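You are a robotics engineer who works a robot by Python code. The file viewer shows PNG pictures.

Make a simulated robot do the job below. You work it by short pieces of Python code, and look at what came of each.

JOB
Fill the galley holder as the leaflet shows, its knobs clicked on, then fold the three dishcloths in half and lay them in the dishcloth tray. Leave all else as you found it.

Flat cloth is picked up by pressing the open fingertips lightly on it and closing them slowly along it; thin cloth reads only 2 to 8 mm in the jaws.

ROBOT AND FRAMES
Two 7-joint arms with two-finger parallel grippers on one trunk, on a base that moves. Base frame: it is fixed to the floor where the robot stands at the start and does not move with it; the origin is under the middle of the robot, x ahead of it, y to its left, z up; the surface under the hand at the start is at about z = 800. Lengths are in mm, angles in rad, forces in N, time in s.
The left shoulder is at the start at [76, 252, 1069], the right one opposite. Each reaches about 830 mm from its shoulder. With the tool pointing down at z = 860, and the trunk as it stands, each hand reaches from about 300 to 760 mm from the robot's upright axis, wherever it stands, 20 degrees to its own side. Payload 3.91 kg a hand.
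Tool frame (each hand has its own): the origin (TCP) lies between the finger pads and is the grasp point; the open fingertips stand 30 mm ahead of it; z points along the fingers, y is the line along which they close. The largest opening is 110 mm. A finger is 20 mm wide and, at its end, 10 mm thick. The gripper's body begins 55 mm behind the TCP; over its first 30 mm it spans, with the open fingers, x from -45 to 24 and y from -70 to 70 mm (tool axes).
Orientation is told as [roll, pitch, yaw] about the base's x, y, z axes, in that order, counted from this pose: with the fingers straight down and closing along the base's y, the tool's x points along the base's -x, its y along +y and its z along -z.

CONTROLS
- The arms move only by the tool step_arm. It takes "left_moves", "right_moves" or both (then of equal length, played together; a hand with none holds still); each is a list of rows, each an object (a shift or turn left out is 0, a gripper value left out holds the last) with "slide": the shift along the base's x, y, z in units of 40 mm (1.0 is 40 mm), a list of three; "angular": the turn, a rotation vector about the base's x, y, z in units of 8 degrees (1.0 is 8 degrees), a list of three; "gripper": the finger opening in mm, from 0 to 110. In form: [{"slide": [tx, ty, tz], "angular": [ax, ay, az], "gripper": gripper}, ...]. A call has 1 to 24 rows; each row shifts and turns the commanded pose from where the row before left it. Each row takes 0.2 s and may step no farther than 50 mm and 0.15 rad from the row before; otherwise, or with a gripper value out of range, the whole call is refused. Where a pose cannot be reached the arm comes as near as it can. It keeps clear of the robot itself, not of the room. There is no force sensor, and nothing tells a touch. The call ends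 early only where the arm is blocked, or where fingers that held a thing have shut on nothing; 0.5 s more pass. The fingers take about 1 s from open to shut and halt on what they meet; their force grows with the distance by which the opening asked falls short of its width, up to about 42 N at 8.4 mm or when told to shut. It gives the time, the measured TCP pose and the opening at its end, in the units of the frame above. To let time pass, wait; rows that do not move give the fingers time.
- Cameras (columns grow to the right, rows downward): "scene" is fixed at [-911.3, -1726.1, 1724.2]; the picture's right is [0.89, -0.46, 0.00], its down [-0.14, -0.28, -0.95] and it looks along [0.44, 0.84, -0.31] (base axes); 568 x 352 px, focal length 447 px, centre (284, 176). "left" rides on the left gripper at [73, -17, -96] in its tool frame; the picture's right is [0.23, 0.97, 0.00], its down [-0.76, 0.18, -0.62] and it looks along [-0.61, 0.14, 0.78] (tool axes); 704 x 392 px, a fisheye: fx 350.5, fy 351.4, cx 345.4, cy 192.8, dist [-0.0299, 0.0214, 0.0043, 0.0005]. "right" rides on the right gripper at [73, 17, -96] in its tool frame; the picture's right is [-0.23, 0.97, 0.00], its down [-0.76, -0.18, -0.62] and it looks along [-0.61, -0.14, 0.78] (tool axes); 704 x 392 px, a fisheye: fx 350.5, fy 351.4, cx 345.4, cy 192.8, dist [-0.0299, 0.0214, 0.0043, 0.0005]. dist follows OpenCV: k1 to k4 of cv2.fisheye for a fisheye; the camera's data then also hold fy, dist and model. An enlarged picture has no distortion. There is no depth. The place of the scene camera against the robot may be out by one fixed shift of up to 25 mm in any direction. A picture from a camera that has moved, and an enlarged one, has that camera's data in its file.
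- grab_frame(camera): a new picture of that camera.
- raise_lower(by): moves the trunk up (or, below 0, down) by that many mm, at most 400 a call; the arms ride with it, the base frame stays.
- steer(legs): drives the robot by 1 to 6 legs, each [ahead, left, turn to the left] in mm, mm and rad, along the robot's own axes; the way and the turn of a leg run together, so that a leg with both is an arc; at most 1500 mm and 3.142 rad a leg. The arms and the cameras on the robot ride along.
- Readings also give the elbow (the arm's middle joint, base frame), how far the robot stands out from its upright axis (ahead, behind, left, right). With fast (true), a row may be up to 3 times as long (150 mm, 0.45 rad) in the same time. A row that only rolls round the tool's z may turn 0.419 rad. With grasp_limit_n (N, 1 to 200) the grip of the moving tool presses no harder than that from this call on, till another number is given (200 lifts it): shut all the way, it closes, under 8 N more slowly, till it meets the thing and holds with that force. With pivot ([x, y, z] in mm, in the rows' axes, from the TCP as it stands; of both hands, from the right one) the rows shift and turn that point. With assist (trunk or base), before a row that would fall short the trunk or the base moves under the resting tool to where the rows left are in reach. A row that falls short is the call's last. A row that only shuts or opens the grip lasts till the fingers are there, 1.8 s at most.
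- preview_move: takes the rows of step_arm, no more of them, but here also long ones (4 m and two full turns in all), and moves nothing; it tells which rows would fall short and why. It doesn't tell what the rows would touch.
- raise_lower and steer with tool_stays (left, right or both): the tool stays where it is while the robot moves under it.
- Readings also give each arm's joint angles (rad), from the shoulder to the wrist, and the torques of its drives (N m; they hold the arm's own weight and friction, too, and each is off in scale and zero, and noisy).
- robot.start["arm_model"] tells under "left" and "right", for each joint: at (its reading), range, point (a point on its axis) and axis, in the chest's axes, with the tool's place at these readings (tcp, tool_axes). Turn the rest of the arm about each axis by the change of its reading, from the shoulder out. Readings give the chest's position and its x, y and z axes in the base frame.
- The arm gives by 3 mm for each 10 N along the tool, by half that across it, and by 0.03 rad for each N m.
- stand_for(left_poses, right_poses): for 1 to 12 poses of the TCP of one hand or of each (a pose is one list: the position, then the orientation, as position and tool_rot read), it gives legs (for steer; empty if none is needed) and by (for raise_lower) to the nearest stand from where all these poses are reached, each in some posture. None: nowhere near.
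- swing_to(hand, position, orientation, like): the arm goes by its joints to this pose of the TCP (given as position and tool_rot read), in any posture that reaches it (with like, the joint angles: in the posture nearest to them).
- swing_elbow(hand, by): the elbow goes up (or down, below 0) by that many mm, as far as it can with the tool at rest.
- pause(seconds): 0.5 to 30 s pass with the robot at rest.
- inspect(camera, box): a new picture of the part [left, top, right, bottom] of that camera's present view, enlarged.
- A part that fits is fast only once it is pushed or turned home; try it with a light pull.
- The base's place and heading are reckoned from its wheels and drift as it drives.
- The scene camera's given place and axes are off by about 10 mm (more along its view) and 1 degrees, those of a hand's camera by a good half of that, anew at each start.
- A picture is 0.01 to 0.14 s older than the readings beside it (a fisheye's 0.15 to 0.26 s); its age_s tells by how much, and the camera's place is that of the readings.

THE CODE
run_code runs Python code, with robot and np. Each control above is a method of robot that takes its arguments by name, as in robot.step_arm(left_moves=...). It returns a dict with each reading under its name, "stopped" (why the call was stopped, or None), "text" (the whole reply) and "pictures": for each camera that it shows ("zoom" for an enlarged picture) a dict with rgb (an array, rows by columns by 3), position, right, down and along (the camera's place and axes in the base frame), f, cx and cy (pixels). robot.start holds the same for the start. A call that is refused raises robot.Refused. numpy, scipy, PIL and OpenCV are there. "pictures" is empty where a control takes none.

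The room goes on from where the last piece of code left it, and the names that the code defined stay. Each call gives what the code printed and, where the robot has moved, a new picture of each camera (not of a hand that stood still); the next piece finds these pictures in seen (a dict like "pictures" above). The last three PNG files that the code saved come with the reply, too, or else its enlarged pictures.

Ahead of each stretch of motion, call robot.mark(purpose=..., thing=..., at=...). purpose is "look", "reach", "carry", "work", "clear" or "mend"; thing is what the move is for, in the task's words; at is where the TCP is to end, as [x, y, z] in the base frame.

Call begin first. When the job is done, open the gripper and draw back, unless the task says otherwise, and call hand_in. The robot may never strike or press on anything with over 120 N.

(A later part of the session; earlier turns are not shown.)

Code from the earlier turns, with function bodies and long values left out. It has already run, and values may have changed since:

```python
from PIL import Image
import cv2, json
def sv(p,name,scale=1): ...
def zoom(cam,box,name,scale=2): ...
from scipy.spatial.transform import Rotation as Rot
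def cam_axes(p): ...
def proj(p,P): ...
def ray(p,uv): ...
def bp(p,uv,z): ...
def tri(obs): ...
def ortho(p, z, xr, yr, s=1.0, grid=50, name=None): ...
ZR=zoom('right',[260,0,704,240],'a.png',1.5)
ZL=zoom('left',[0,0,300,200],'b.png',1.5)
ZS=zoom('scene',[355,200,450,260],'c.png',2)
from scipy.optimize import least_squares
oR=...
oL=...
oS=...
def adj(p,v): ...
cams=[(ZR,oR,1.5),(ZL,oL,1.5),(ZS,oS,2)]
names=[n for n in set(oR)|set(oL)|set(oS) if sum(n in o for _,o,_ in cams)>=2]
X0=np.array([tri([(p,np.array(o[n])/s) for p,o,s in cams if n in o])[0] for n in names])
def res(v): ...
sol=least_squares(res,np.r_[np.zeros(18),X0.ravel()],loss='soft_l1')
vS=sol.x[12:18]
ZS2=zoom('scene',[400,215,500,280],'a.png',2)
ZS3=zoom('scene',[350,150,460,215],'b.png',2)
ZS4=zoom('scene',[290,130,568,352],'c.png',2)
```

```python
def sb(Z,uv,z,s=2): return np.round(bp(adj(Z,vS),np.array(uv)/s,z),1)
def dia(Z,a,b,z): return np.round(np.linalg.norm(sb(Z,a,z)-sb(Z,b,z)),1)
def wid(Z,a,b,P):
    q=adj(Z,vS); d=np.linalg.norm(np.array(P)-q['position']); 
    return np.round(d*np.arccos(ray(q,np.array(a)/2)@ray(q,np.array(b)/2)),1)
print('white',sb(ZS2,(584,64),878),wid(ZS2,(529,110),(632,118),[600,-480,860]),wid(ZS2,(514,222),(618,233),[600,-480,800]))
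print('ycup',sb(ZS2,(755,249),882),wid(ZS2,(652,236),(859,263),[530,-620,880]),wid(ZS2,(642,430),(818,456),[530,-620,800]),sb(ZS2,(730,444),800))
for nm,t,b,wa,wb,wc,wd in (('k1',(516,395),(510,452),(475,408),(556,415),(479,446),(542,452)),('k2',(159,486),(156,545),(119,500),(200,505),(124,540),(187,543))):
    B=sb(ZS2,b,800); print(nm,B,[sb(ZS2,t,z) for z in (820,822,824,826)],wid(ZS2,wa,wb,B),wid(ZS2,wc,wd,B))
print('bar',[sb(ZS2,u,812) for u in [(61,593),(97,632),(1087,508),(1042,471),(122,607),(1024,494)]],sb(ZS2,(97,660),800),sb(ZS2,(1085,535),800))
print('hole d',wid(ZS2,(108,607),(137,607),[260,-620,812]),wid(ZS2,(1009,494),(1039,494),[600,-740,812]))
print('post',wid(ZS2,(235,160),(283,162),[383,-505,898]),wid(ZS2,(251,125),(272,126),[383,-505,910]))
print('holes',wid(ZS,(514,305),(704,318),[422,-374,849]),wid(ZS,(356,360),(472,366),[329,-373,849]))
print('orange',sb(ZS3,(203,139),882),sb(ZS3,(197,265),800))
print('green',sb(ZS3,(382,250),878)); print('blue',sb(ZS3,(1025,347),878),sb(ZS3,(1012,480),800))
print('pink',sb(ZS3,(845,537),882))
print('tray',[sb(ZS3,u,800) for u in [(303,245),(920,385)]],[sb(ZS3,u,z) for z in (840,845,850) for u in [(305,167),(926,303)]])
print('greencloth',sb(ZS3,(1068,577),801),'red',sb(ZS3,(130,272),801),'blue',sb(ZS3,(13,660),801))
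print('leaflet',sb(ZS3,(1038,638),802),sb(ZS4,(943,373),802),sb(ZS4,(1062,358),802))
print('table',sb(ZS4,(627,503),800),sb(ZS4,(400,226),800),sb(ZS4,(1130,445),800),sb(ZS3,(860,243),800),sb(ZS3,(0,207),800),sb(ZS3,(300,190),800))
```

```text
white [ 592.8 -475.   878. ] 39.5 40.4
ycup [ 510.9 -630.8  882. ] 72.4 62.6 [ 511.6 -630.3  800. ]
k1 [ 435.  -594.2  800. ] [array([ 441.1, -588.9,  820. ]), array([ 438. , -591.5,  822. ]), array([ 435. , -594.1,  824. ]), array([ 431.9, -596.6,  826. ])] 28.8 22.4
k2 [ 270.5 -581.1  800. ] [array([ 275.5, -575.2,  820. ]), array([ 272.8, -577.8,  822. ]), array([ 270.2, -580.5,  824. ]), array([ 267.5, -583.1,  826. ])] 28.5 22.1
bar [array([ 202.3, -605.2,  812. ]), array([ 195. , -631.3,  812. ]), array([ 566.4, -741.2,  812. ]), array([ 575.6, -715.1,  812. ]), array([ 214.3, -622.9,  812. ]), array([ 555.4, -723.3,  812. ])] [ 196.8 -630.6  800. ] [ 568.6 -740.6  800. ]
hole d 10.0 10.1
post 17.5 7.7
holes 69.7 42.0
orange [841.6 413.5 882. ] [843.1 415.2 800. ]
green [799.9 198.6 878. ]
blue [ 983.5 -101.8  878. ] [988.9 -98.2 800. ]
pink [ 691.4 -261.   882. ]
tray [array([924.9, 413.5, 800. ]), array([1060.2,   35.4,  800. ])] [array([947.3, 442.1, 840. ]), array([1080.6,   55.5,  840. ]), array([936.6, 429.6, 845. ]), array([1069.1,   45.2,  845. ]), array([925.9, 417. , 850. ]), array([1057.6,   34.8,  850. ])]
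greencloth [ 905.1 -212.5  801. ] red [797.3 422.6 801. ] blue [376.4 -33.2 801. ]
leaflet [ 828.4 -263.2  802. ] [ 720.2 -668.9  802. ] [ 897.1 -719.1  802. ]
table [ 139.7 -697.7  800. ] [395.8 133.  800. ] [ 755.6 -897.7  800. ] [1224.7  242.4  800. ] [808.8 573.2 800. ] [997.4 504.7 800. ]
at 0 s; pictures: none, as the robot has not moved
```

```python
def bpy(p,uv,y):
    d=ray(p,uv); o=np.array(p['position'],float); return o+d*(y-o[1])/d[1]
q=adj(ZS4,vS)
for nm,uv,y in [('chest low front',(288,362),-150),('chest low back',(150,345),-150),('knee',(368,540),-150),('hip',(165,430),-150),('chest up front',(345,235),-170),('pelvis back',(33,378),0),('apron',(700,547),-720)]:
    print(nm,np.round(bpy(q,np.array(uv)/2,y)))
yaw0=-0.308
for nm,P in [('orange',[842,414,882]),('green',[800,199,882]),('blue',[986,-100,882]),('tray',[991,225,870]),('gcloth far',[905,-212,830])]:
    print(nm,robot.stand_for(left_poses=[P+[0,0,yaw0]])['text'],'|',robot.stand_for(right_poses=[P+[0,0,yaw0]])['text'])
print(robot.stand_for(left_poses=[[842,414,882,0,0,0],[800,199,882,0,0,0],[473,-217,890,0,0,-1.2],[371,-242,885,0,0,-1.2],[350,-308,885,0,0,-1.2]])['text'])
print(robot.preview_move(left_moves=[{'slide':[(986-433)/40,(-100+32)/40,(882-1028)/40]}])['text'])
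print(robot.preview_move(left_moves=[{'slide':[(800-433)/40,(199+32)/40,(882-1028)/40]}])['text'])
print(robot.preview_move(left_moves=[{'slide':[(842-433)/40,(414+32)/40,(882-1028)/40]}]))
```

```text
chest low front [  11. -150.  766.]
chest low back [-203. -150.  845.]
knee [ 154. -150.  423.]
hip [-185. -150.  711.]
chest up front [  92. -170.  952.]
pelvis back [-319.   -0.  757.]
apron [ 239. -720.  722.]
orange legs: [[300.0, 150.0, 0.0]]
by: 0.0 | legs: [[300.0, 375.0, 0.0], [0.0, 0.0, 0.262]]
by: 0.0
green legs: [[225.0, 0.0, 0.0]]
by: 0.0 | legs: [[225.0, 150.0, 0.0], [0.0, 0.0, 0.262]]
by: 0.0
blue legs: [[300.0, 0.0, 0.0], [0.0, 0.0, -1.047]]
by: 100.0 | legs: [[375.0, 150.0, 0.0], [0.0, 0.0, 0.262]]
by: 100.0
tray legs: [[300.0, 75.0, 0.0], [0.0, 0.0, -0.524]]
by: 0.0 | legs: [[300.0, 375.0, 0.0], [0.0, 0.0, 0.524]]
by: 0.0
gcloth far legs: [[150.0, -150.0, 0.0], [0.0, 0.0, -1.047]]
by: 0.0 | legs: [[375.0, 150.0, 0.0]]
by: 100.0
legs: [[150.0, 75.0, 0.0], [0.0, 0.0, -1.047]]
by: 0.0
left hand would fall short: row 1 (row 1: the arm would meet the robot's body; short by 389.0 mm and 0.0 rad; no clear posture reaches the last pose from here; it does with the base 450.0 mm ahead and 0.0 to the left; with assist the robot looks for a place from which the rows are in reach)
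left hand would fall short: row 1 (row 1: the arm is stretched; short by 115.0 mm and 0.0 rad; no clear posture reaches the last pose from here; it does with the base 200.0 mm ahead and 0.0 to the left; with assist the robot looks for a place from which the rows are in reach)
{'stopped': None, 'text': 'left hand would fall short: row 1 (row 1: the arm is stretched; short by 191.0 mm and 0.0 rad; no clear posture reaches the last pose from here; it does with the base 200.0 mm ahead and 0.0 to the left; with assist the robot looks for a place from which the rows are in reach)', 'left hand would fall short': 'row 1 (row 1: the arm is stretched; short by 191.0 mm and 0.0 rad; no clear posture reaches the last pose from here; it does with the base 200.0 mm ahead and 0.0 to the left; with assist the robot looks for a place from which the rows are in reach)', 'pictures': {}}
at 0 s; pictures: scene
```

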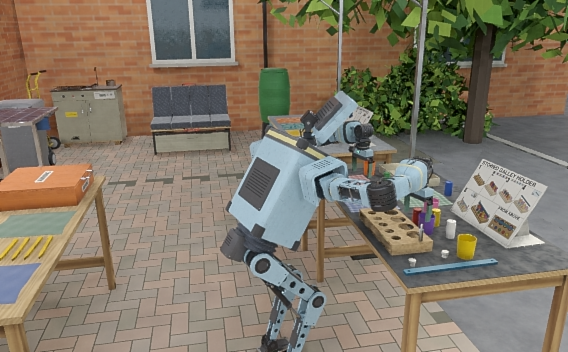

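```python
R0t=np.array([[-1,0,0],[0,1,0],[0,0,-1.]])
def toolR(rpy): return Rot.from_euler('xyz',rpy).as_matrix()@R0t
ST=dict(robot.start)
def pose(h): return np.array(ST[h+'_position'],float), toolR(ST[h+'_tool_rot'])
def draw(p,polys,name=None,scale=1.5,col=(255,0,0),im=None):
    if im is None:
        im=cv2.resize(np.ascontiguousarray(p['rgb']).astype(np.uint8),None,fx=scale,fy=scale,interpolation=cv2.INTER_CUBIC)
    for P in polys:
        uv=proj(p,P)*scale-0.5
        if len(uv)==1: cv2.drawMarker(im,tuple(int(a) for a in np.round(uv[0])),col,cv2.MARKER_CROSS,10,1)
        else: cv2.polylines(im,[np.round(np.clip(uv,-1e4,1e4)*8).astype(np.int32)],False,col,1,cv2.LINE_AA,3)
    if name: Image.fromarray(im).save(name)
    return im
def fingers(h,w):
    t,R=pose(h); out=[]
    for s in (1,-1):
        out.append(np.array([[10,s*w/2,30],[-10,s*w/2,30],[-10,s*(w/2+10),30],[10,s*(w/2+10),30],[10,s*w/2,30],[10,s*w/2,-40],[-10,s*w/2,-40],[-10,s*w/2,30]])@R.T+t)
    return out
FR=robot.inspect(camera='right',box=[130,60,620,300])['pictures']['zoom']
FL=robot.inspect(camera='left',box=[80,60,570,300])['pictures']['zoom']
draw(FR,fingers('right',110),'a.png',2); draw(FL,fingers('left',110),'b.png',2)
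print(FR['rgb'].shape,FR['f'],FL['f'])
```

```text
(704, 704, 3) 382.1 384.8
at 0 s; pictures: a.png, b.png
```

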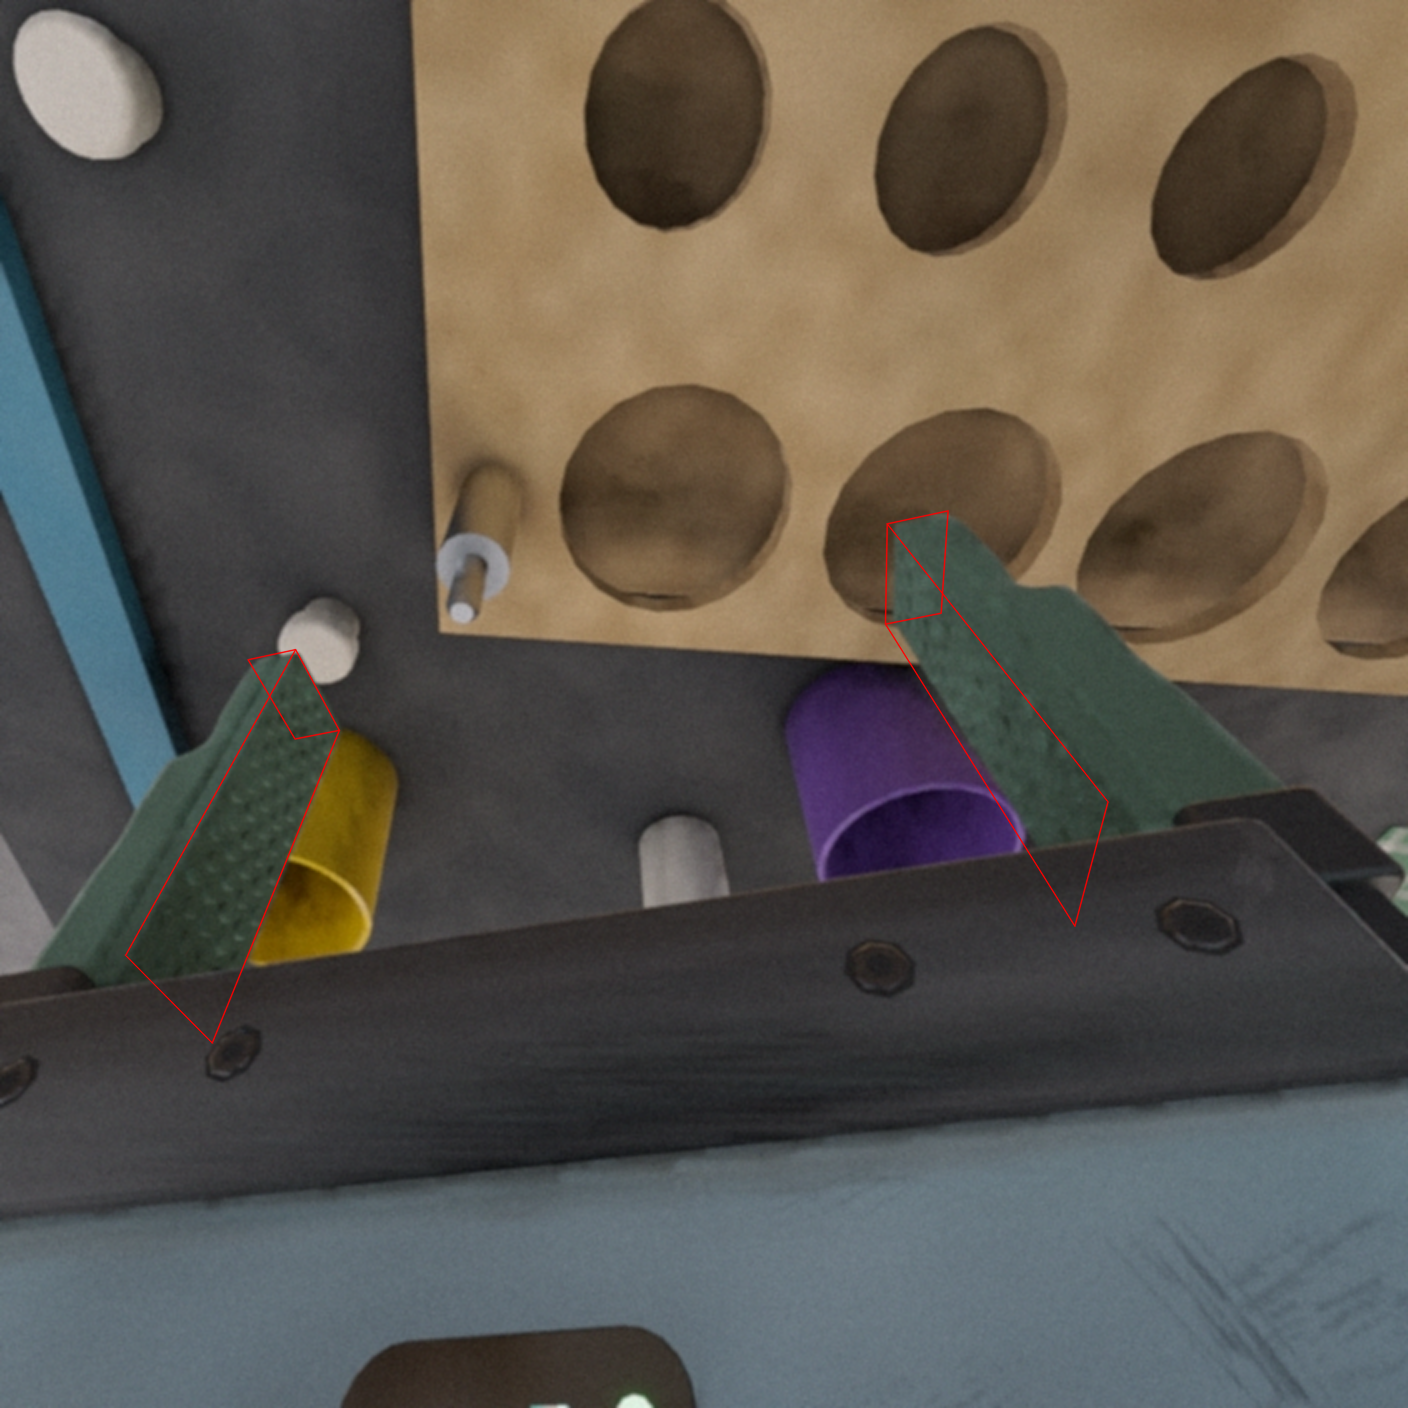

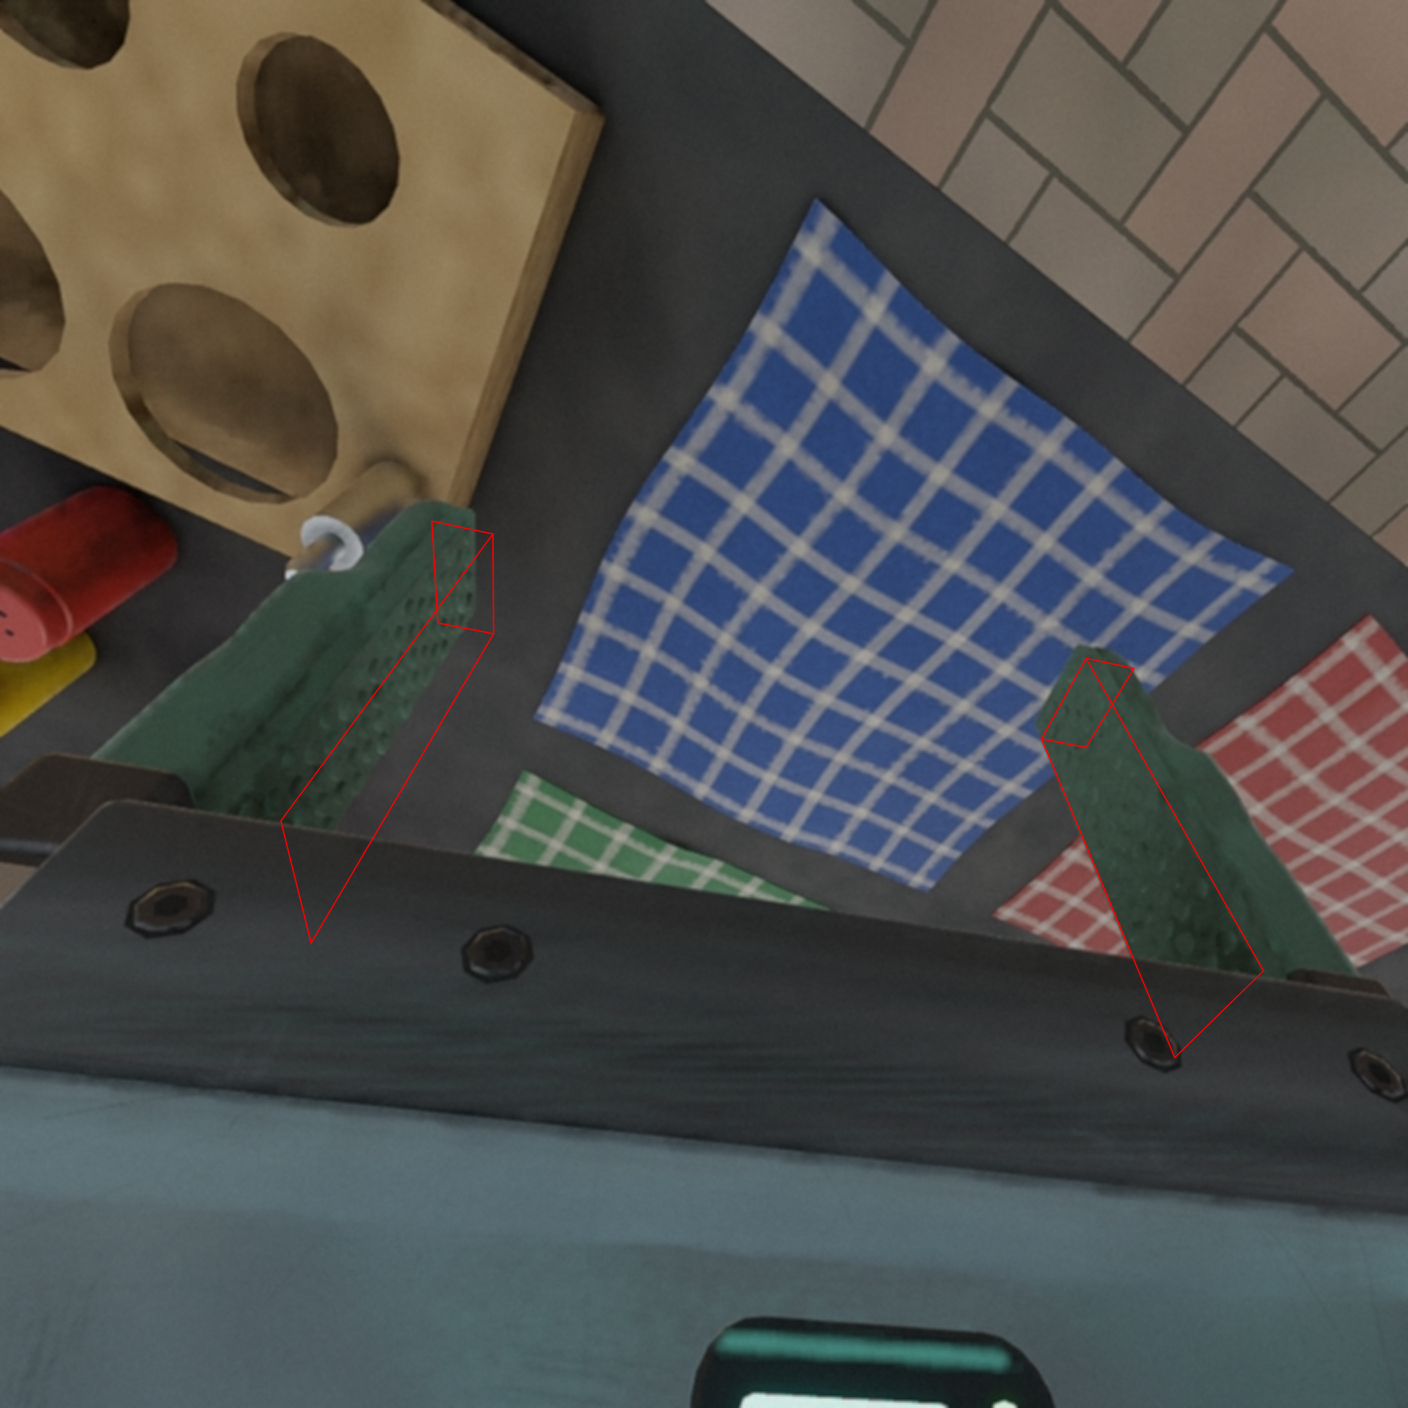

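```python
from scipy.ndimage import map_coordinates, gaussian_filter
def cadj(p,v):
    q=dict(p); A=cam_axes(p); A2=Rot.from_rotvec(v[3:6]).as_matrix().T@A
    q['position']=np.array(p['position'],float)+v[:3]@A
    q['right'],q['down'],q['along']=A2
    return q
def circ(c,r,n=72,R=None):
    a=np.linspace(0,2*np.pi,n+1); P=np.stack([r*np.cos(a),r*np.sin(a),0*a],1)
    if R is not None: P=P@R.T
    return P+np.array(c,float)
def edges(p,P,Nn,rng,sig=1.0,minmag=2.0,pol=0):
    # search along 3D normals Nn within +-rng mm for strongest colour edge
    im=np.asarray(p['rgb']).astype(np.float32)
    if '_g' not in p or p.get('_s')!=sig: p['_g']=gaussian_filter(im,(sig,sig,0)); p['_s']=sig
    g=p['_g']; out=[]
    for i,(X,n) in enumerate(zip(P,Nn)):
        a,b=proj(p,[X-n*rng,X+n*rng]); L=np.linalg.norm(b-a)
        if L<2 or L>400: continue
        m=int(max(L*2,9)); t=np.linspace(0,1,m); uv=a+(b-a)*t[:,None]
        if uv.min()<2 or uv[:,0].max()>im.shape[1]-3 or uv[:,1].max()>im.shape[0]-3: continue
        v=np.stack([map_coordinates(g[...,c],[uv[:,1]-0.5,uv[:,0]-0.5],order=1) for c in range(3)],1)
        dv=np.gradient(v,axis=0)/(L/(m-1)); d=np.linalg.norm(dv,axis=1)
        if pol: d=d*(np.sign(dv.sum(1))==pol)
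        k=int(np.argmax(d))
        if k in(0,m-1) or d[k]<minmag: continue
        lo,hi=max(k-2,0),min(k+3,m); w=d[lo:hi]**2; 
        out.append((i,(uv[lo:hi]*w[:,None]).sum(0)/w.sum()))
    return out
def fitcirc(p,c,r,rngs=(4,2,1.2),free_r=True,pol=0,mask=None,n=90):
    c=np.array(c,float)
    for rng in rngs:
        P=circ(c,r,n)[:-1]; Nn=(P-c)/r
        if mask is not None: k=mask(P); P=P[k]; Nn=Nn[k]
        e=edges(p,P,Nn,rng,pol=pol)
        if len(e)<8: return None
        Q=np.array([bp(p,uv,c[2]) for _,uv in e])[:,:2]
        f=lambda v: np.linalg.norm(Q-v[:2],axis=1)-(v[2] if free_r else r)
        s=least_squares(f,[c[0],c[1],r],loss='cauchy',f_scale=0.3)
        c[:2]=s.x[:2]
        if free_r: r=s.x[2]
    ok=np.abs(f(s.x))<0.6
    return dict(c=c,r=r,n=int(ok.sum()),uv=np.array([uv for _,uv in e])[ok])
# mount fit from gripper features
GF={'right':(FR,{'a+':(1198,925),'b+':(880,967),'b-':(233,1052),'f+n':(893,524),'f+f':(891,618),'f-n':(294,651),'f-f':(339,730)}),
    'left':(FL,{'a-':(170,907),'b-':(497,953),'b+':(1153,1042),'a+':(1378,1073),'f-n':(474,510),'f-f':(476,612),'f+n':(1081,648),'f+f':(1037,727)})}
GP={h:pose(h) for h in ('left','right')}
def gres(vl,vr,g):
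    ya,yb,zs,xs,zf,xf=g; r=[]
    for h,v in (('left',vl),('right',vr)):
        p,o=GF[h]; q=cadj(p,v); t,R=GP[h]
        for k,uv in o.items():
            s=1 if k[1]=='+' else -1
            X={'a':[xs,s*ya,zs],'b':[xs,s*yb,zs]}.get(k[0]) or [xf if k[2]=='n' else -xf,s*55,zf]
            r+=list((proj(q,R@np.array(X)+t)[0]-np.array(uv)/2)/(0.7 if k[0]!='f' else 2))
        r+=list(v[:3]/3)+list(v[3:]/0.007)
    r+=[(xs-24)/1,(zf-29.5)/0.7,(xf-9.7)/0.5]
    return r
s=least_squares(lambda v:gres(v[:6],v[6:12],v[12:]),np.r_[np.zeros(12),60,35,-63,24,30,10])
print(np.round(s.x,4),np.round(s.fun,1))
COR={'left':s.x[:6].copy(),'right':s.x[6:12].copy()}; G0=s.x[12:].copy()
def look(h,box=[130,0,620,330]):
    p=robot.inspect(camera=h,box=box)['pictures']['zoom']; q=cadj(p,COR[h]); q['raw']=p; q['hand']=h; return q
HOLE={'b1':[472.8,-217.4],'b2':[447.7,-296],'b3':[422.7,-374.7],'b4':[397.7,-453.3],'s1':[391.9,-177.2],'s2':[371.3,-242.5],'s3':[350.5,-307.8],'s4':[329.6,-373.3],'s5':[309.1,-438.3]}
for Z,h in ((ZR,'right'),(ZL,'left')):
    q=cadj(Z,COR[h]); pl=[]
    for k,c in HOLE.items():
        f=fitcirc(q,c+[849],34.8 if k[0]=='b' else 21)
        if f: print(h,k,np.round(f['c'],1),round(f['r'],2),f['n']); pl.append(circ(f['c'],f['r']))
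    draw(q,pl,h+'.png')
```

```text
[ 1.55400e+00  2.79560e+00  2.19190e+00 -2.60000e-03  5.10000e-03
 -4.30000e-03 -8.74100e-01 -3.63900e-01  1.28280e+00 -4.20000e-03
  2.50000e-03 -6.00000e-04  4.52722e+01  2.48230e+01 -6.29048e+01
  2.30079e+01  2.94344e+01  9.64570e+00] [ 0.3  0.3 -0.2 -0.6 -0.3  0.2  0.4  0.2 -0.1  0.8 -0.1  0.2 -0.6 -0.8
 -0.6 -0.6  0.5  0.9  0.7 -0.4  0.7 -0.6  0.  -0.2 -0.2 -0.1  0.   0.3
  0.4  0.   0.3  1.   0.4 -0.2 -0.2 -0.2 -0.3 -0.1  0.4 -0.6  0.4 -0.1
 -1.  -0.1 -0.1]
right b1 [ 478.7 -216.4  849. ] 35.02 69
right b2 [ 449.9 -296.3  849. ] 33.53 22
right b3 [ 429.2 -374.4  849. ] 34.96 75
right b4 [ 402.2 -453.3  849. ] 32.98 56
right s1 [ 395.6 -178.   849. ] 21.25 90
right s2 [ 375.3 -243.4  849. ] 21.26 89
right s3 [ 354.9 -308.7  849. ] 21.17 88
right s4 [ 333.9 -375.8  849. ] 19.4 63
right s5 [ 314.4 -439.5  849. ] 20.5 88
left b1 [ 477.5 -215.1  849. ] 34.89 87
left b2 [ 453.2 -294.1  849. ] 35.0 88
left b3 [ 428.7 -373.4  849. ] 35.1 87
left b4 [ 403.  -444.5  849. ] 27.09 23
left s1 [ 395.2 -175.9  849. ] 21.21 81
left s2 [ 374.9 -241.2  849. ] 21.29 88
left s3 [ 354.6 -306.8  849. ] 21.39 89
left s4 [ 334.2 -372.5  849. ] 21.39 54
at 0 s; pictures: right.png, left.png
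```

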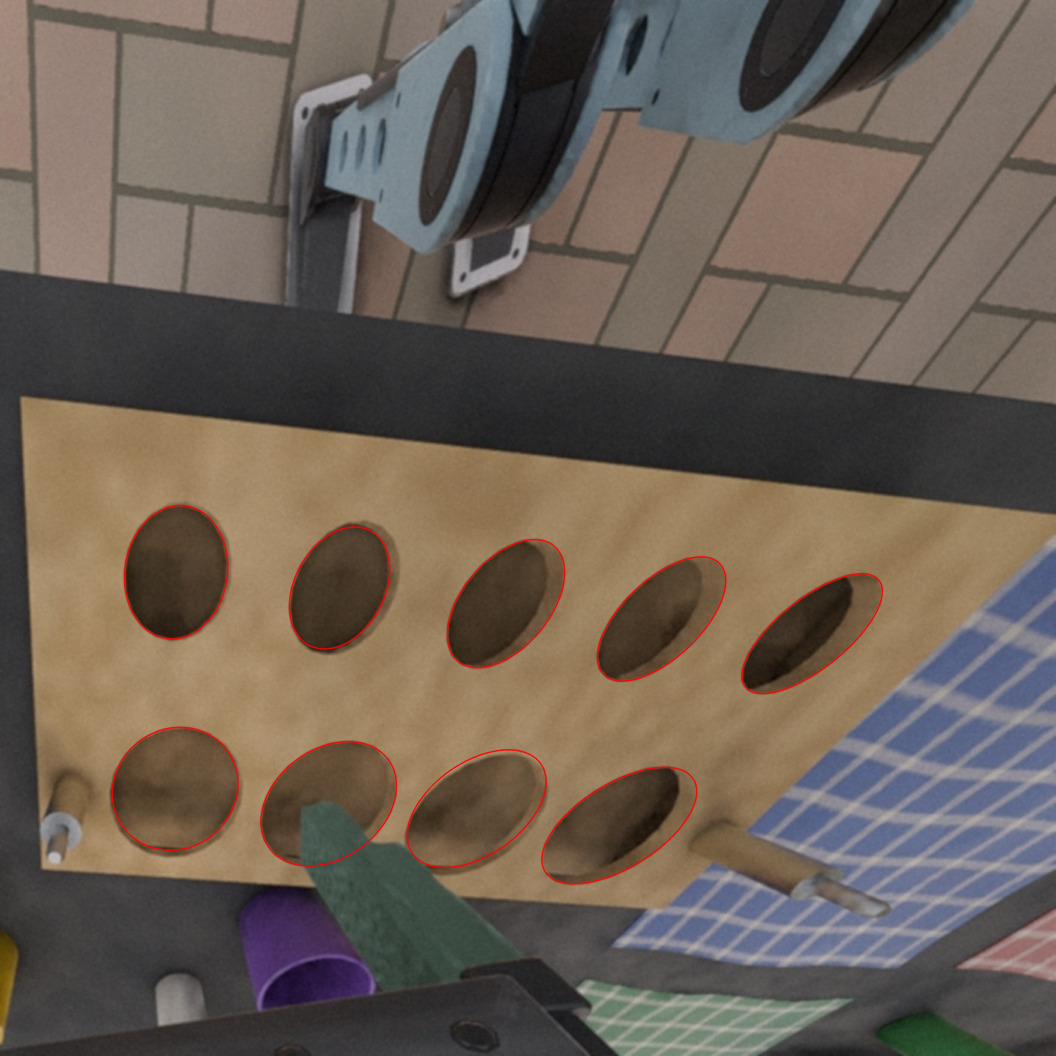

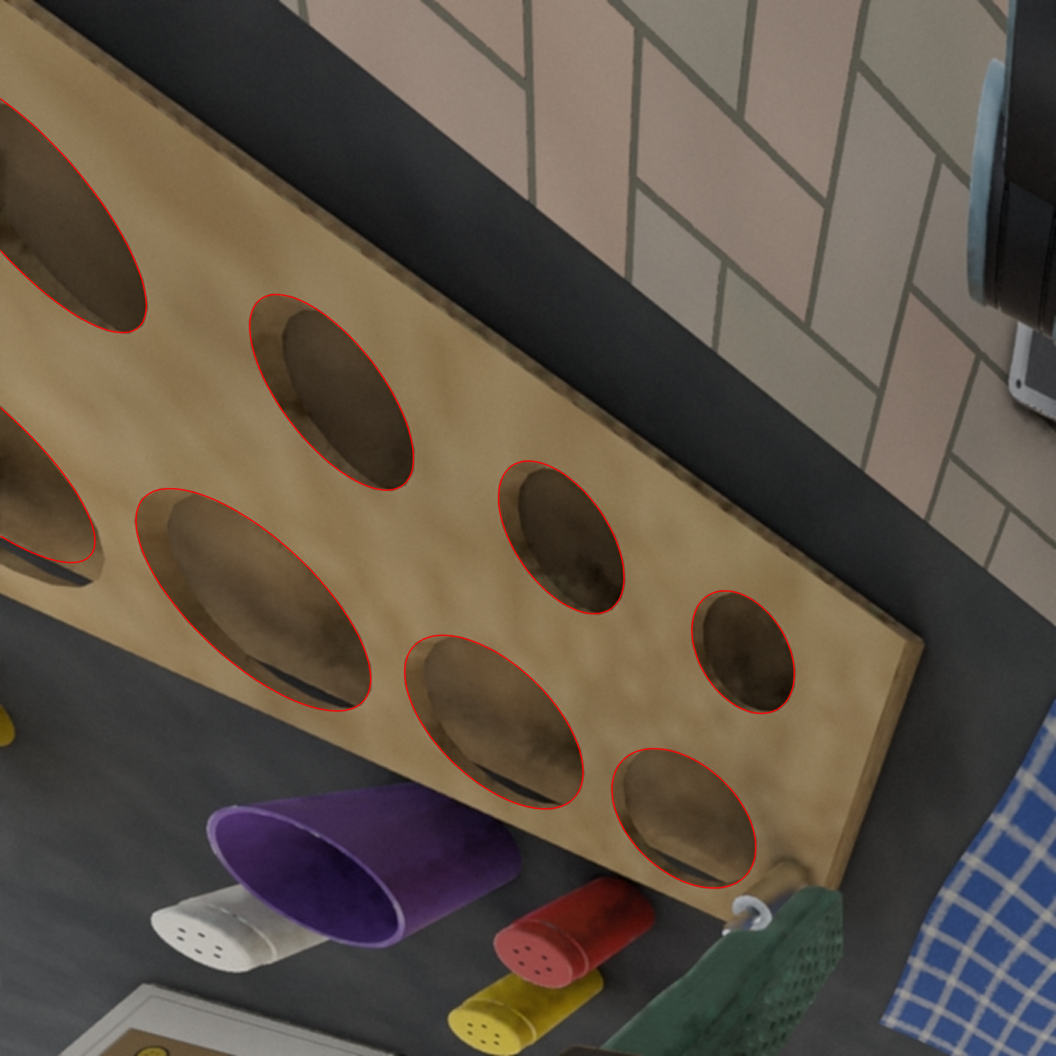

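```python
from scipy.spatial.transform import Slerp
cams=[(cadj(ZR,COR['right']),oR,1.5),(cadj(ZL,COR['left']),oL,1.5),(ZS,oS,2)]
def res2(v):
    r=res(v); return np.r_[r,v[0:3]/1.0,v[3:6]/0.003,v[6:9]/1.5,v[9:12]/0.003]
sol=least_squares(res2,sol.x,loss='soft_l1'); vS=sol.x[12:18]
print(np.round(sol.x[:18].reshape(3,6),4))
PT={n:X for n,X in zip(names,sol.x[18:].reshape(-1,3))}
for n in PT: print(n,np.round(PT[n],1),end='; ')
OBJ={'purple':PT['pur'][:2],'red':PT['red'][:2],'yshaker':PT['yel'][:2],'white':sb(ZS2,(584,64),878)[:2],'ycup':sb(ZS2,(755,249),882)[:2],'pink':sb(ZS3,(845,537),882)[:2],'orange':sb(ZS3,(203,139),882)[:2],'green':sb(ZS3,(382,250),878)[:2],'blue':sb(ZS3,(1025,347),878)[:2],'k1':sb(ZS2,(516,395),824)[:2],'k2':sb(ZS2,(159,486),824)[:2],'barA':sb(ZS2,(122,607),812)[:2],'barB':sb(ZS2,(1024,494),812)[:2]}
print(); print(OBJ)
CMD={h:[np.array(ST[h+'_position'],float),toolR(ST[h+'_tool_rot']),110.] for h in ('left','right')}
def sync(h): CMD[h][0],CMD[h][1]=pose(h)
def W(p,rpy=None,g=None,v=45,r=30):
    if rpy is not None and np.isscalar(rpy): rpy=[0,0,rpy]
    R=None if rpy is None else (np.array(rpy) if np.ndim(rpy)==2 else toolR(rpy))
    return dict(p=np.array(p,float),R=R,g=g,v=v,r=r)
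def plan(h,wps,start=None,acc=22,wmax=0.14):
    p0,R0,g0=start or CMD[h]
    P=[p0]+[w['p'] for w in wps]; n=len(wps)
    Rs=[R0]+[w['R'] for w in wps]; Gs=[g0]+[w['g'] for w in wps]
    L=np.array([np.linalg.norm(P[i+1]-P[i]) for i in range(n)]); S=np.r_[0,np.cumsum(np.maximum(L,1e-3))]
    if Rs[-1] is None: Rs[-1]=[R for R in Rs if R is not None][-1]
    for i in range(1,n+1):
        if Gs[i] is None: Gs[i]=Gs[i-1]
    ki=[i for i,R in enumerate(Rs) if R is not None]
    sl=Slerp(S[ki],Rot.from_matrix([Rs[i] for i in ki]))
    s=np.linspace(0,S[-1],600); X=np.stack([np.interp(s,S,np.array(P)[:,k]) for k in range(3)],1)
    for i in range(1,n):
        r=min(wps[i-1]['r'],L[i-1]*0.5,L[i]*0.5)
        if r<=0.01: continue
        a=P[i]+(P[i-1]-P[i])*r/L[i-1]; b=P[i]+(P[i+1]-P[i])*r/L[i]; m=np.abs(s-S[i])<r; t=((s[m]-S[i]+r)/(2*r))[:,None]
        X[m]=(1-t)**2*a+2*t*(1-t)*P[i]+t**2*b
    RR=sl(np.clip(s,0,S[-1])); ds=np.maximum(np.linalg.norm(np.diff(X,axis=0),axis=1),1e-6); da=(RR[1:]*RR[:-1].inv()).magnitude()
    seg=np.clip(np.searchsorted(S,(s[1:]+s[:-1])/2)-1,0,n-1)
    v=np.array([wps[k]['v'] for k in seg],float); v=np.minimum(v,wmax*ds/np.maximum(da,1e-9))
    vv=10.
    for i in range(len(v)): vv=min(v[i],np.sqrt(vv**2+2*acc*ds[i])); v[i]=vv
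    vv=4.
    for i in range(len(v)-1,-1,-1): vv=min(v[i],np.sqrt(vv**2+2*acc*ds[i])); v[i]=vv
    T=np.r_[0,np.cumsum(ds/v)]; N=max(int(np.ceil(T[-1]-1e-6)),1); sk=np.interp(np.linspace(0,T[-1],N+1),T,s)
    Xk=np.stack([np.interp(sk,s,X[:,k]) for k in range(3)],1); Rk=sl(np.clip(sk,0,S[-1])); Gk=np.interp(sk,S,Gs)
    rows=[]
    for i in range(N):
        row={'slide':[float(a) for a in (Xk[i+1]-Xk[i])/40],'angular':[float(a) for a in (Rk[i+1]*Rk[i].inv()).as_rotvec()/np.radians(8)]}
        if abs(Gk[i+1]-Gk[i])>1e-6: row['gripper']=float(Gs[min(np.searchsorted(S,sk[i]+1e-6),n)] if abs(Gs[min(np.searchsorted(S,sk[i]+1e-6),n)]-Gk[i])>1e-6 else Gs[min(np.searchsorted(S,sk[i+1]-1e-6),n)])
        rows.append(row)
    return rows,[P[-1],Rs[-1],Gs[-1]]
def upd(r,hs=('left','right'),quiet=False):
    ST.update({k:v for k,v in r.items() if k!='pictures'})
    if not quiet or r.get('stopped'):
        for h in hs: print('t',r.get('time'),h,r.get(h+'_position'),r.get(h+'_tool_rot'),'w',r.get(h+'_grip_width'),'q',r.get(h+'_joint angles'),'STOP:' if r.get('stopped') else '',r.get('stopped') or '')
    return r
def run_rows(rows,quiet=False,**kw):
    n=max(len(v) for v in rows.values())
    rows={h:v+[{} if False else {'slide':[0,0,0]}]*(n-len(v)) for h,v in rows.items()}
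    for i in range(0,n,24):
        r=robot.step_arm(**{h+'_moves':v[i:i+24] for h,v in rows.items()},**kw); upd(r,list(rows),quiet)
        if r.get('stopped') or any('short' in k for k in r):
            print(r['text']); 
            for h in rows: sync(h)
            raise RuntimeError('stopped')
    return r
def go(quiet=False,kw={},**hw):
    rows={};ends={}
    for h,w in hw.items(): rows[h],ends[h]=plan(h,w)
    r=run_rows(rows,quiet,**kw)
    for h in hw: CMD[h]=ends[h]
    return r
def prev(**hw):
    rows={h:plan(h,w)[0] for h,w in hw.items()}
    out={}
    for h,v in rows.items():
        if len(v)>24:
            k=int(np.ceil(len(v)/24)); v2=[]
            for i in range(0,len(v),k):
                Rr=Rot.identity()
                for x in v[i:i+k]: Rr=Rot.from_rotvec(np.array(x['angular'])*np.radians(8))*Rr
                v2.append({'slide':list(np.sum([x['slide'] for x in v[i:i+k]],0)),'angular':list(Rr.as_rotvec()/np.radians(8))})
            v=v2
        out[h]=v
    n=max(len(v) for v in out.values())
    print({h:len(v) for h,v in rows.items()},robot.preview_move(**{h+'_moves':v+[{'slide':[0,0,0]}]*(n-len(v)) for h,v in out.items()})['text'])
def grip(h,w,**kw):
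    CMD[h][2]=w; return run_rows({h:[{'gripper':w}]},**kw)
YC=0.52
pp=OBJ['purple']
prev(right=[W([*pp,945],YC,95),W([*pp,880]),W([*pp,955]),W([453,-295,955]),W([453,-295,891]),W([453,-295,950]),W([*OBJ['pink'],950]),W([*OBJ['pink'],880]),W([*OBJ['pink'],990]),W([404,-453,990]),W([404,-453,891])])
```

```text
[[-1.05900e-01 -2.95000e-02 -1.34000e-01  5.00000e-04  1.50000e-03
  -1.40000e-03]
 [ 1.52600e-01  1.07700e-01  3.62800e-01  3.00000e-04 -6.00000e-04
   1.20000e-03]
 [ 1.95461e+01 -1.04635e+01 -2.35057e+01  7.00000e-04  1.43000e-02
  -7.20000e-03]]
b1 [ 475.3 -216.6  848.3]; b2 [ 450.5 -295.5  848.4]; b3 [ 425.6 -374.6  848.5]; blue [ 628.5 -118.4  800. ]; bnl [ 372.8 -108.1  798.6]; pRs [ 386.7 -505.8  897.9]; pRt [ 386.5 -505.6  920.6]; pur [ 537.5 -387.   881.4]; red [ 564.2 -296.9  877. ]; s1 [ 394.3 -176.8  848.1]; s2 [ 373.8 -242.4  848.2]; s3 [ 353.2 -307.9  848.3]; s4 [ 332.6 -373.6  848.3]; s5 [ 312.3 -438.7  848.4]; tfr [ 427.4 -536.3  848.3]; tnl [ 373.4 -106.4  848.2]; tnr [ 256.1 -482.3  848.2]; yel [ 633.  -348.8  877.4]; 
{'purple': array([ 537.46988371, -386.95233964]), 'red': array([ 564.20636059, -296.88700295]), 'yshaker': array([ 633.01315197, -348.80737673]), 'white': array([ 595.1, -475.1]), 'ycup': array([ 513.7, -631.4]), 'pink': array([ 693.1, -260.4]), 'orange': array([841.3, 416. ]), 'green': array([800.2, 200.4]), 'blue': array([985.2, -99.2]), 'k1': array([ 437.7, -595. ]), 'k2': array([ 272.7, -582.3]), 'barA': array([ 217.1, -625. ]), 'barB': array([ 558.7, -723.5])}
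{'right': 30} right hand would fall short: row 8, 9, 10 (row 8: joint 2 at its end (1 is at the shoulder); short by 26.0 mm and 0.0 rad; another posture of the arm reaches the last pose; with assist the robot looks for a place from which the rows are in reach)
at 0 s; pictures: scene
```

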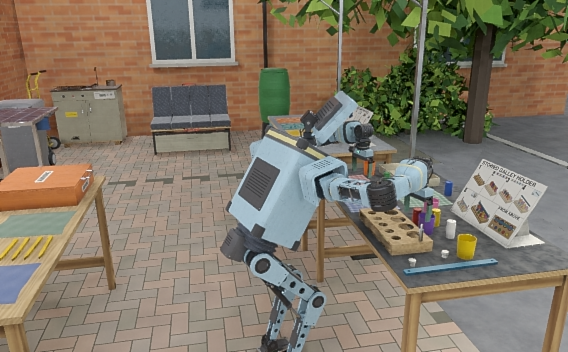

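```python
TH=-0.306
def T2B(N,V): return np.array([np.cos(TH)*N-np.sin(TH)*V,np.sin(TH)*N+np.cos(TH)*V])
def B2T(p): return np.array([np.cos(TH)*p[0]+np.sin(TH)*p[1],-np.sin(TH)*p[0]+np.cos(TH)*p[1]])
def Rz(a): return Rot.from_euler('z',a).as_matrix()
def prev_at(stand,h,poses,verbose=False):
    # stand = (N,V,heading rel. to table normal); poses = [(xyz, yaw rel. to table)]
    b=np.r_[T2B(stand[0],stand[1]),0]; a=TH+stand[2]
    cur=ST['robot x, y, heading']; M=Rz(cur[2]-a)
    p,R=pose(h); rows=[]
    for P,y in poses:
        P2=M@(np.array(P,float)-b)+np.array([cur[0],cur[1],0]); R2=M@(toolR([0,0,TH+y]) if np.isscalar(y) else Rz(TH)@toolR(y))
        rows.append({'slide':list((P2-p)/40),'angular':list(Rot.from_matrix(R2@R.T).as_rotvec()/np.radians(8))}); p,R=P2,R2
    try: return robot.preview_move(**{h+'_moves':rows})['text']
    except robot.Refused as e: return 'REF '+str(e)
HOLE={'b1':[478,-216],'b2':[453.3,-295],'b3':[428.7,-374],'b4':[404,-453],'s1':[395.4,-177],'s2':[375,-242.5],'s3':[354.7,-308],'s4':[334.3,-373.5],'s5':[314,-439]}
def pp_(a,b,y,y2=None):
    y2=y if y2 is None else y2
    return [([*a,985],y),([*a,880],y),([*a,985],y),([*b,985],y2),([*b,890],y2),([*b,985],y2)]
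for stand in [(80,60,0),(100,60,0.15),(60,60,0.1),(100,100,0)]:
    print(stand)
    for o,hh,h,y in [('purple','b2','right',.83),('pink','b4','right',.83),('ycup','b3','right',.83),('orange','b1','left',-.83),('green','s3','left',-.83),('white','s1','right',.83),('red','s4','right',.83),('yshaker','s5','right',.83)]:
        print('  ',o,prev_at(stand,h,pp_(OBJ[o],HOLE[hh],y))[:170])
```

```text
(80, 60, 0)
   purple every row is in reach
   pink right hand would fall short: row 1, 2, 3, 4 (row 1: joint 2 at its end (1 is at the shoulder); short by 126.0 mm and 0.227 rad; another posture of the arm reaches the las
   ycup every row is in reach
   orange every row is in reach
   green left hand would fall short: row 4, 5, 6 (row 4: the arm would meet the robot's body; short by 106.0 mm and 0.0 rad; no clear posture reaches the last pose from here; it d
   white right hand would fall short: row 4, 5, 6 (row 4: the arm would meet the other arm; short by 5.0 mm and 0.0 rad; the last pose is in reach with the trunk moved by -50.0 mm
   red every row is in reach
   yshaker right hand would fall short: row 1, 2, 3 (row 1: joint 2 at its end (1 is at the shoulder); short by 35.0 mm and 0.087 rad; another posture of the arm reaches the last po
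(100, 60, 0.15)
   purple every row is in reach
   pink right hand would fall short: row 1, 2, 3 (row 1: joint 2 at its end (1 is at the shoulder); short by 31.0 mm and 0.052 rad; another posture of the arm reaches the last po
   ycup every row is in reach
   orange left hand would fall short: row 4, 5, 6 (row 4: the arm would meet the robot's body; short by 36.0 mm and 0.0 rad; no clear posture reaches the last pose from here; it do
   green left hand would fall short: row 4, 5, 6 (row 4: the arm would meet the robot's body; short by 169.0 mm and 0.0 rad; no clear posture reaches the last pose from here; it d
   white every row is in reach
   red right hand would fall short: row 5, 6 (row 5: joint 4 at its end (1 is at the shoulder); short by 94.0 mm and 0.0 rad; another posture of the arm reaches the last pose; w
   yshaker every row is in reach
(60, 60, 0.1)
   purple every row is in reach
   pink right hand would fall short: row 1, 2, 3, 4 (row 1: joint 2 at its end (1 is at the shoulder); short by 86.0 mm and 0.157 rad; another posture of the arm reaches the last
   ycup every row is in reach
   orange left hand would fall short: row 1, 2, 3, 4, 5, 6 (row 1: the arm is stretched; short by 31.0 mm and 0.052 rad; the last pose is in reach with the trunk moved by 100.0 mm;
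   green left hand would fall short: row 4, 5, 6 (row 4: the arm would meet the robot's body; short by 154.0 mm and 0.0 rad; no clear posture reaches the last pose from here; it d
   white every row is in reach
   red every row is in reach
   yshaker every row is in reach
(100, 100, 0)
   purple every row is in reach
   pink right hand would fall short: row 1, 2, 3, 4 (row 1: joint 2 at its end (1 is at the shoulder); short by 84.0 mm and 0.157 rad; another posture of the arm reaches the last
   ycup every row is in reach
   orange left hand would fall short: row 4, 6 (row 4: the arm would meet the robot's body; short by 12.0 mm and 0.0 rad; the last pose is in reach with the trunk moved by 50.0 mm;
   green left hand would fall short: row 4, 5, 6 (row 4: the arm would meet the robot's body; short by 149.0 mm and 0.0 rad; no clear posture reaches the last pose from here; it d
   white every row is in reach
   red every row is in reach
   yshaker every row is in reach
at 0 s; pictures: scene
```

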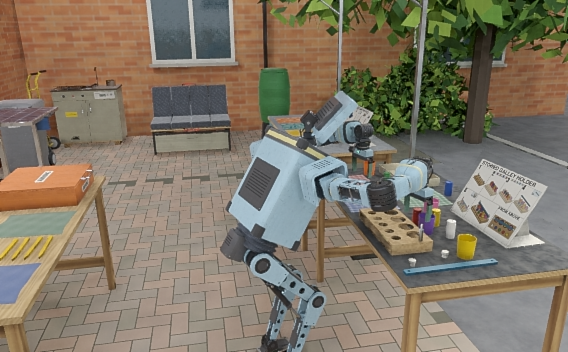

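```python
AM=robot.start['arm_model']
def chest():
    return np.array(ST['chest position'],float),np.array(ST['chest axes'],float).T
def fk(h,q,ch=None,pts=False):
    m=AM[h]; R=np.eye(3); t=np.zeros(3); J=[]
    for i in range(7):
        a=np.array(m['axis'][i]); a=a/np.linalg.norm(a); p=np.array(m['point'][i])
        J.append((R@p+t,R@a))
        Ri=Rot.from_rotvec(a*(q[i]-m['at'][i])).as_matrix()
        t=t+R@(p-Ri@p); R=R@Ri
    c,C=ch or chest()
    P=C@(R@np.array(m['tcp'])+t)+c; RR=C@R@np.array(m['tool_axes']).T
    if pts: return P,RR,[(C@p+c,C@a) for p,a in J]
    return P,RR
def ik(h,P,R,q0,ch=None,elbz=None):
    lo,hi=np.array(AM[h]['range']).T
    def f(q):
        p,r,J=fk(h,q,ch,True); e=list(p-P)+list(200*Rot.from_matrix(r@R.T).as_rotvec())+list(0.3*(q-q0))
        if elbz is not None: e.append(0.1*(J[3][0][2]-elbz))
        return e
    s=least_squares(f,np.clip(q0,lo+0.021,hi-0.021),bounds=(lo+0.02,hi-0.02))
    return s.x,np.linalg.norm(s.fun[:6])
qR=np.array(ST['right_joint angles']); qL=np.array(ST['left_joint angles'])
print(fk('right',qR)[0],fk('left',qL)[0])
for ez in (1130,1100,1060,1020):
    for q0 in (qR,np.array([2.0,0.6,-1.2,1.6,1.7,-1.8,1.])):
        q,e=ik('right',np.array([*OBJ['purple'],950]),toolR([0,0,YC]),q0,elbz=ez)
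        zs=[fk('right',qR+(q-qR)*t)[0] for t in np.linspace(0,1,6)]
        print(ez,np.round(q,2),round(e,1),np.round(fk('right',q,pts=True)[2][3][0]),np.round(zs)[1:5].tolist())
q,e=ik('right',np.array([*OBJ['pink'],880]),toolR([0,0,YC]),np.array([2.0,0.6,-1.2,1.6,1.7,-1.8,1.])); print(np.round(q,2),e)
q,e=ik('right',np.array([*OBJ['pink'],985]),toolR([0,0,YC]),np.array([2.0,0.6,-1.2,1.6,1.7,-1.8,1.])); print(np.round(q,2),e)
```

```text
[ 382.19790506 -475.40714552  979.33714349] [ 433.16984767  -31.86494556 1028.45094295]
1130 [-0.65  2.11  1.28  1.61  1.75 -1.58  0.03] 0.0 [ 261. -523. 1130.] [[404.0, -488.0, 993.0], [435.0, -484.0, 1002.0], [471.0, -464.0, 999.0], [507.0, -430.0, 981.0]]
1130 [ 2.49  1.04 -1.86  1.61  1.75 -1.59  0.03] 0.0 [ 261. -523. 1130.] [[398.0, -475.0, 944.0], [429.0, -450.0, 916.0], [468.0, -414.0, 907.0], [505.0, -387.0, 917.0]]
1100 [-0.85  2.09  1.55  1.61  1.66 -1.69  0.05] 0.0 [ 265. -526. 1100.] [[406.0, -489.0, 997.0], [438.0, -483.0, 1008.0], [476.0, -460.0, 1005.0], [511.0, -425.0, 985.0]]
1100 [ 2.29  1.05 -1.59  1.61  1.66 -1.69  0.05] 0.0 [ 265. -526. 1100.] [[397.0, -481.0, 949.0], [426.0, -463.0, 924.0], [464.0, -432.0, 913.0], [503.0, -402.0, 922.0]]
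1060 [-1.11  2.11  1.92  1.61  1.53 -1.84  0.05] 0.0 [ 272. -522. 1060.] [[408.0, -490.0, 1005.0], [445.0, -479.0, 1020.0], [485.0, -451.0, 1016.0], [518.0, -415.0, 992.0]]
1060 [ 2.03  1.03 -1.22  1.61  1.53 -1.84  0.05] 0.0 [ 272. -522. 1060.] [[397.0, -486.0, 954.0], [424.0, -475.0, 931.0], [461.0, -450.0, 920.0], [500.0, -417.0, 926.0]]
1020 [-1.13  2.12  1.94  1.61  1.52 -1.85  0.05] 0.1 [ 272. -522. 1058.] [[408.0, -490.0, 1005.0], [445.0, -479.0, 1021.0], [485.0, -450.0, 1017.0], [518.0, -414.0, 993.0]]
1020 [ 1.8   0.96 -0.89  1.61  1.39 -1.99  0.03] 0.0 [ 281. -511. 1021.] [[398.0, -489.0, 958.0], [424.0, -483.0, 937.0], [460.0, -461.0, 925.0], [499.0, -427.0, 929.0]]
[ 2.07  0.37 -1.41  0.75  1.43 -1.63 -0.15] 0.002186242944191082
[ 2.24  0.32 -1.39  0.64  1.46 -1.79 -0.2 ] 0.0030587947473045126
at 0 s; pictures: none, as the robot has not moved
```

```python
def tips(h,q,w=110):
    P,R=fk(h,q); return [P+R@np.array([x,s*y,30]) for x in(-10,10) for s in(1,-1) for y in (w/2,w/2+10)]
for zt in (965,985):
  for ez in (1060,1035):
    q,e=ik('right',np.array([*OBJ['purple'],zt]),toolR([0,0,YC]),np.array([2.0,0.6,-1.2,1.6,1.7,-1.8,1.]),elbz=ez)
    T=np.array([tips('right',qR+(q-qR)*t) for t in np.linspace(0,1,41)]).reshape(-1,3)
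    dpost=np.hypot(np.hypot(T[:,0]-387,T[:,1]+506),np.maximum(T[:,2]-921,0))
    print(zt,ez,np.round(q,2),'min tip z',T[:,2].min().round(),'post',dpost.min().round())
for stand in [(170,90,-0.55),(160,70,-0.55),(180,100,-0.5)]:
    print(stand)
    for o,hh,h,y,y2 in [('orange','b1','left',0,-.9),('green','s3','left',-.3,-.9),('blue','s2','left',-.3,-.9)]:
        print('  ',o,prev_at(stand,h,pp_(OBJ[o],HOLE[hh],y,y2))[:200])
```

```text
965 1060 [ 2.02  1.01 -1.16  1.6   1.52 -1.89  0.05] min tip z 888.0 post 33.0
965 1035 [ 1.88  0.97 -0.95  1.6   1.43 -1.99  0.04] min tip z 893.0 post 36.0
985 1060 [ 2.01  0.99 -1.09  1.58  1.51 -1.96  0.05] min tip z 898.0 post 34.0
985 1035 [ 1.97  0.98 -1.02  1.59  1.48 -1.99  0.05] min tip z 899.0 post 35.0
(170, 90, -0.55)
   orange left hand would fall short: row 4 (row 4: joint 4 at its end (1 is at the shoulder); short by 353.0 mm and 0.436 rad; another posture of the arm reaches the last pose; with assist the robot looks for 
   green every row is in reach
   blue every row is in reach
(160, 70, -0.55)
   orange left hand would fall short: row 4 (row 4: joint 4 at its end (1 is at the shoulder); short by 313.0 mm and 0.401 rad; another posture of the arm reaches the last pose; with assist the robot looks for 
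   green every row is in reach
   blue every row is in reach
(180, 100, -0.5)
   orange left hand would fall short: row 4 (row 4: joint 4 at its end (1 is at the shoulder); short by 365.0 mm and 0.454 rad; another posture of the arm reaches the last pose; with assist the robot looks for 
   green every row is in reach
   blue every row is in reach
at 0 s; pictures: scene
```

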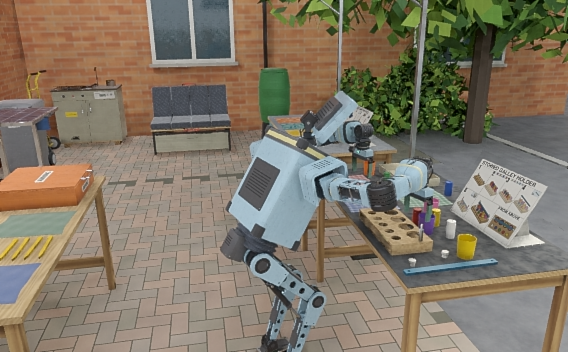

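```python
pp=OBJ['purple']
robot.mark(purpose='reach',thing='purple cup',at=[float(pp[0]),float(pp[1]),880])
r=robot.swing_to(hand='right',position=[float(pp[0]),float(pp[1]),985.],orientation=[0,0,YC],like=[2.01,0.99,-1.09,1.58,1.51,-1.96,0.05]); upd(r,['right']); print(r['text'])
CMD['right']=[np.array([*pp,985.]),toolR([0,0,YC]),110.]
p1=look('right',[130,0,600,300])
f=fitcirc(p1,[*pp,882],36); print(f['c'],f['r'],f['n'])
pl=[circ(f['c'],f['r'])]
for k in ('b1','b2','b3','b4'):
    g=fitcirc(p1,HOLE[k]+[849],35,pol=1,free_r=False)
    if g: print(k,np.round(g['c'],1),g['n']); pl.append(circ(g['c'],35))
draw(p1,pl,'a.png');
```

```text
t 3.4 right [537.6, -386.3, 985.2] [0.0, 0.0, 0.522] w 110.0 q [2.044, 0.995, -1.133, 1.587, 1.529, -1.941, 0.051]  
time: 3.4
left_position: [433.0, -32.1, 1028.0]
left_tool_rot: [-0.005, 0.0, 0.007]
left_grip_width: 110.0
left_joint angles: [2.295, 0.122, -1.312, 1.646, 1.766, -1.829, 1.578]
left_joint torques: [17.31, 0.81, 6.43, -1.71, -0.02, -0.2, 0.01]
left_elbow: [404.0, 263.9, 1132.9]
right_position: [537.6, -386.3, 985.2]
right_tool_rot: [0.0, 0.0, 0.522]
right_grip_width: 110.0
right_joint angles: [2.044, 0.995, -1.133, 1.587, 1.529, -1.941, 0.051]
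right_joint torques: [15.52, 0.86, 8.28, 0.78, -0.01, 0.01, 0.02]
right_elbow: [280.0, -516.0, 1065.1]
trunk travel left (down, up): [-333.0, 182.0]
robot x, y, heading: [0.6, 1.1, 0.004]
stands out: [590.0, 310.0, 320.0, 590.0]
chest position: [58.7, 0.0, 1079.7]
chest axes: [[0.8497, 0.0, -0.5273], [0.0, 1.0, 0.0], [0.5273, 0.0, 0.8497]]
[ 539.16743711 -385.35443926  882.        ] 36.56571082714222 86
b1 [ 477.  -214.9  849. ] 84
b2 [ 452.5 -294.1  849. ] 86
b3 [ 427.8 -373.   849. ] 53
at 3 s; pictures: scene, right, a.png
```

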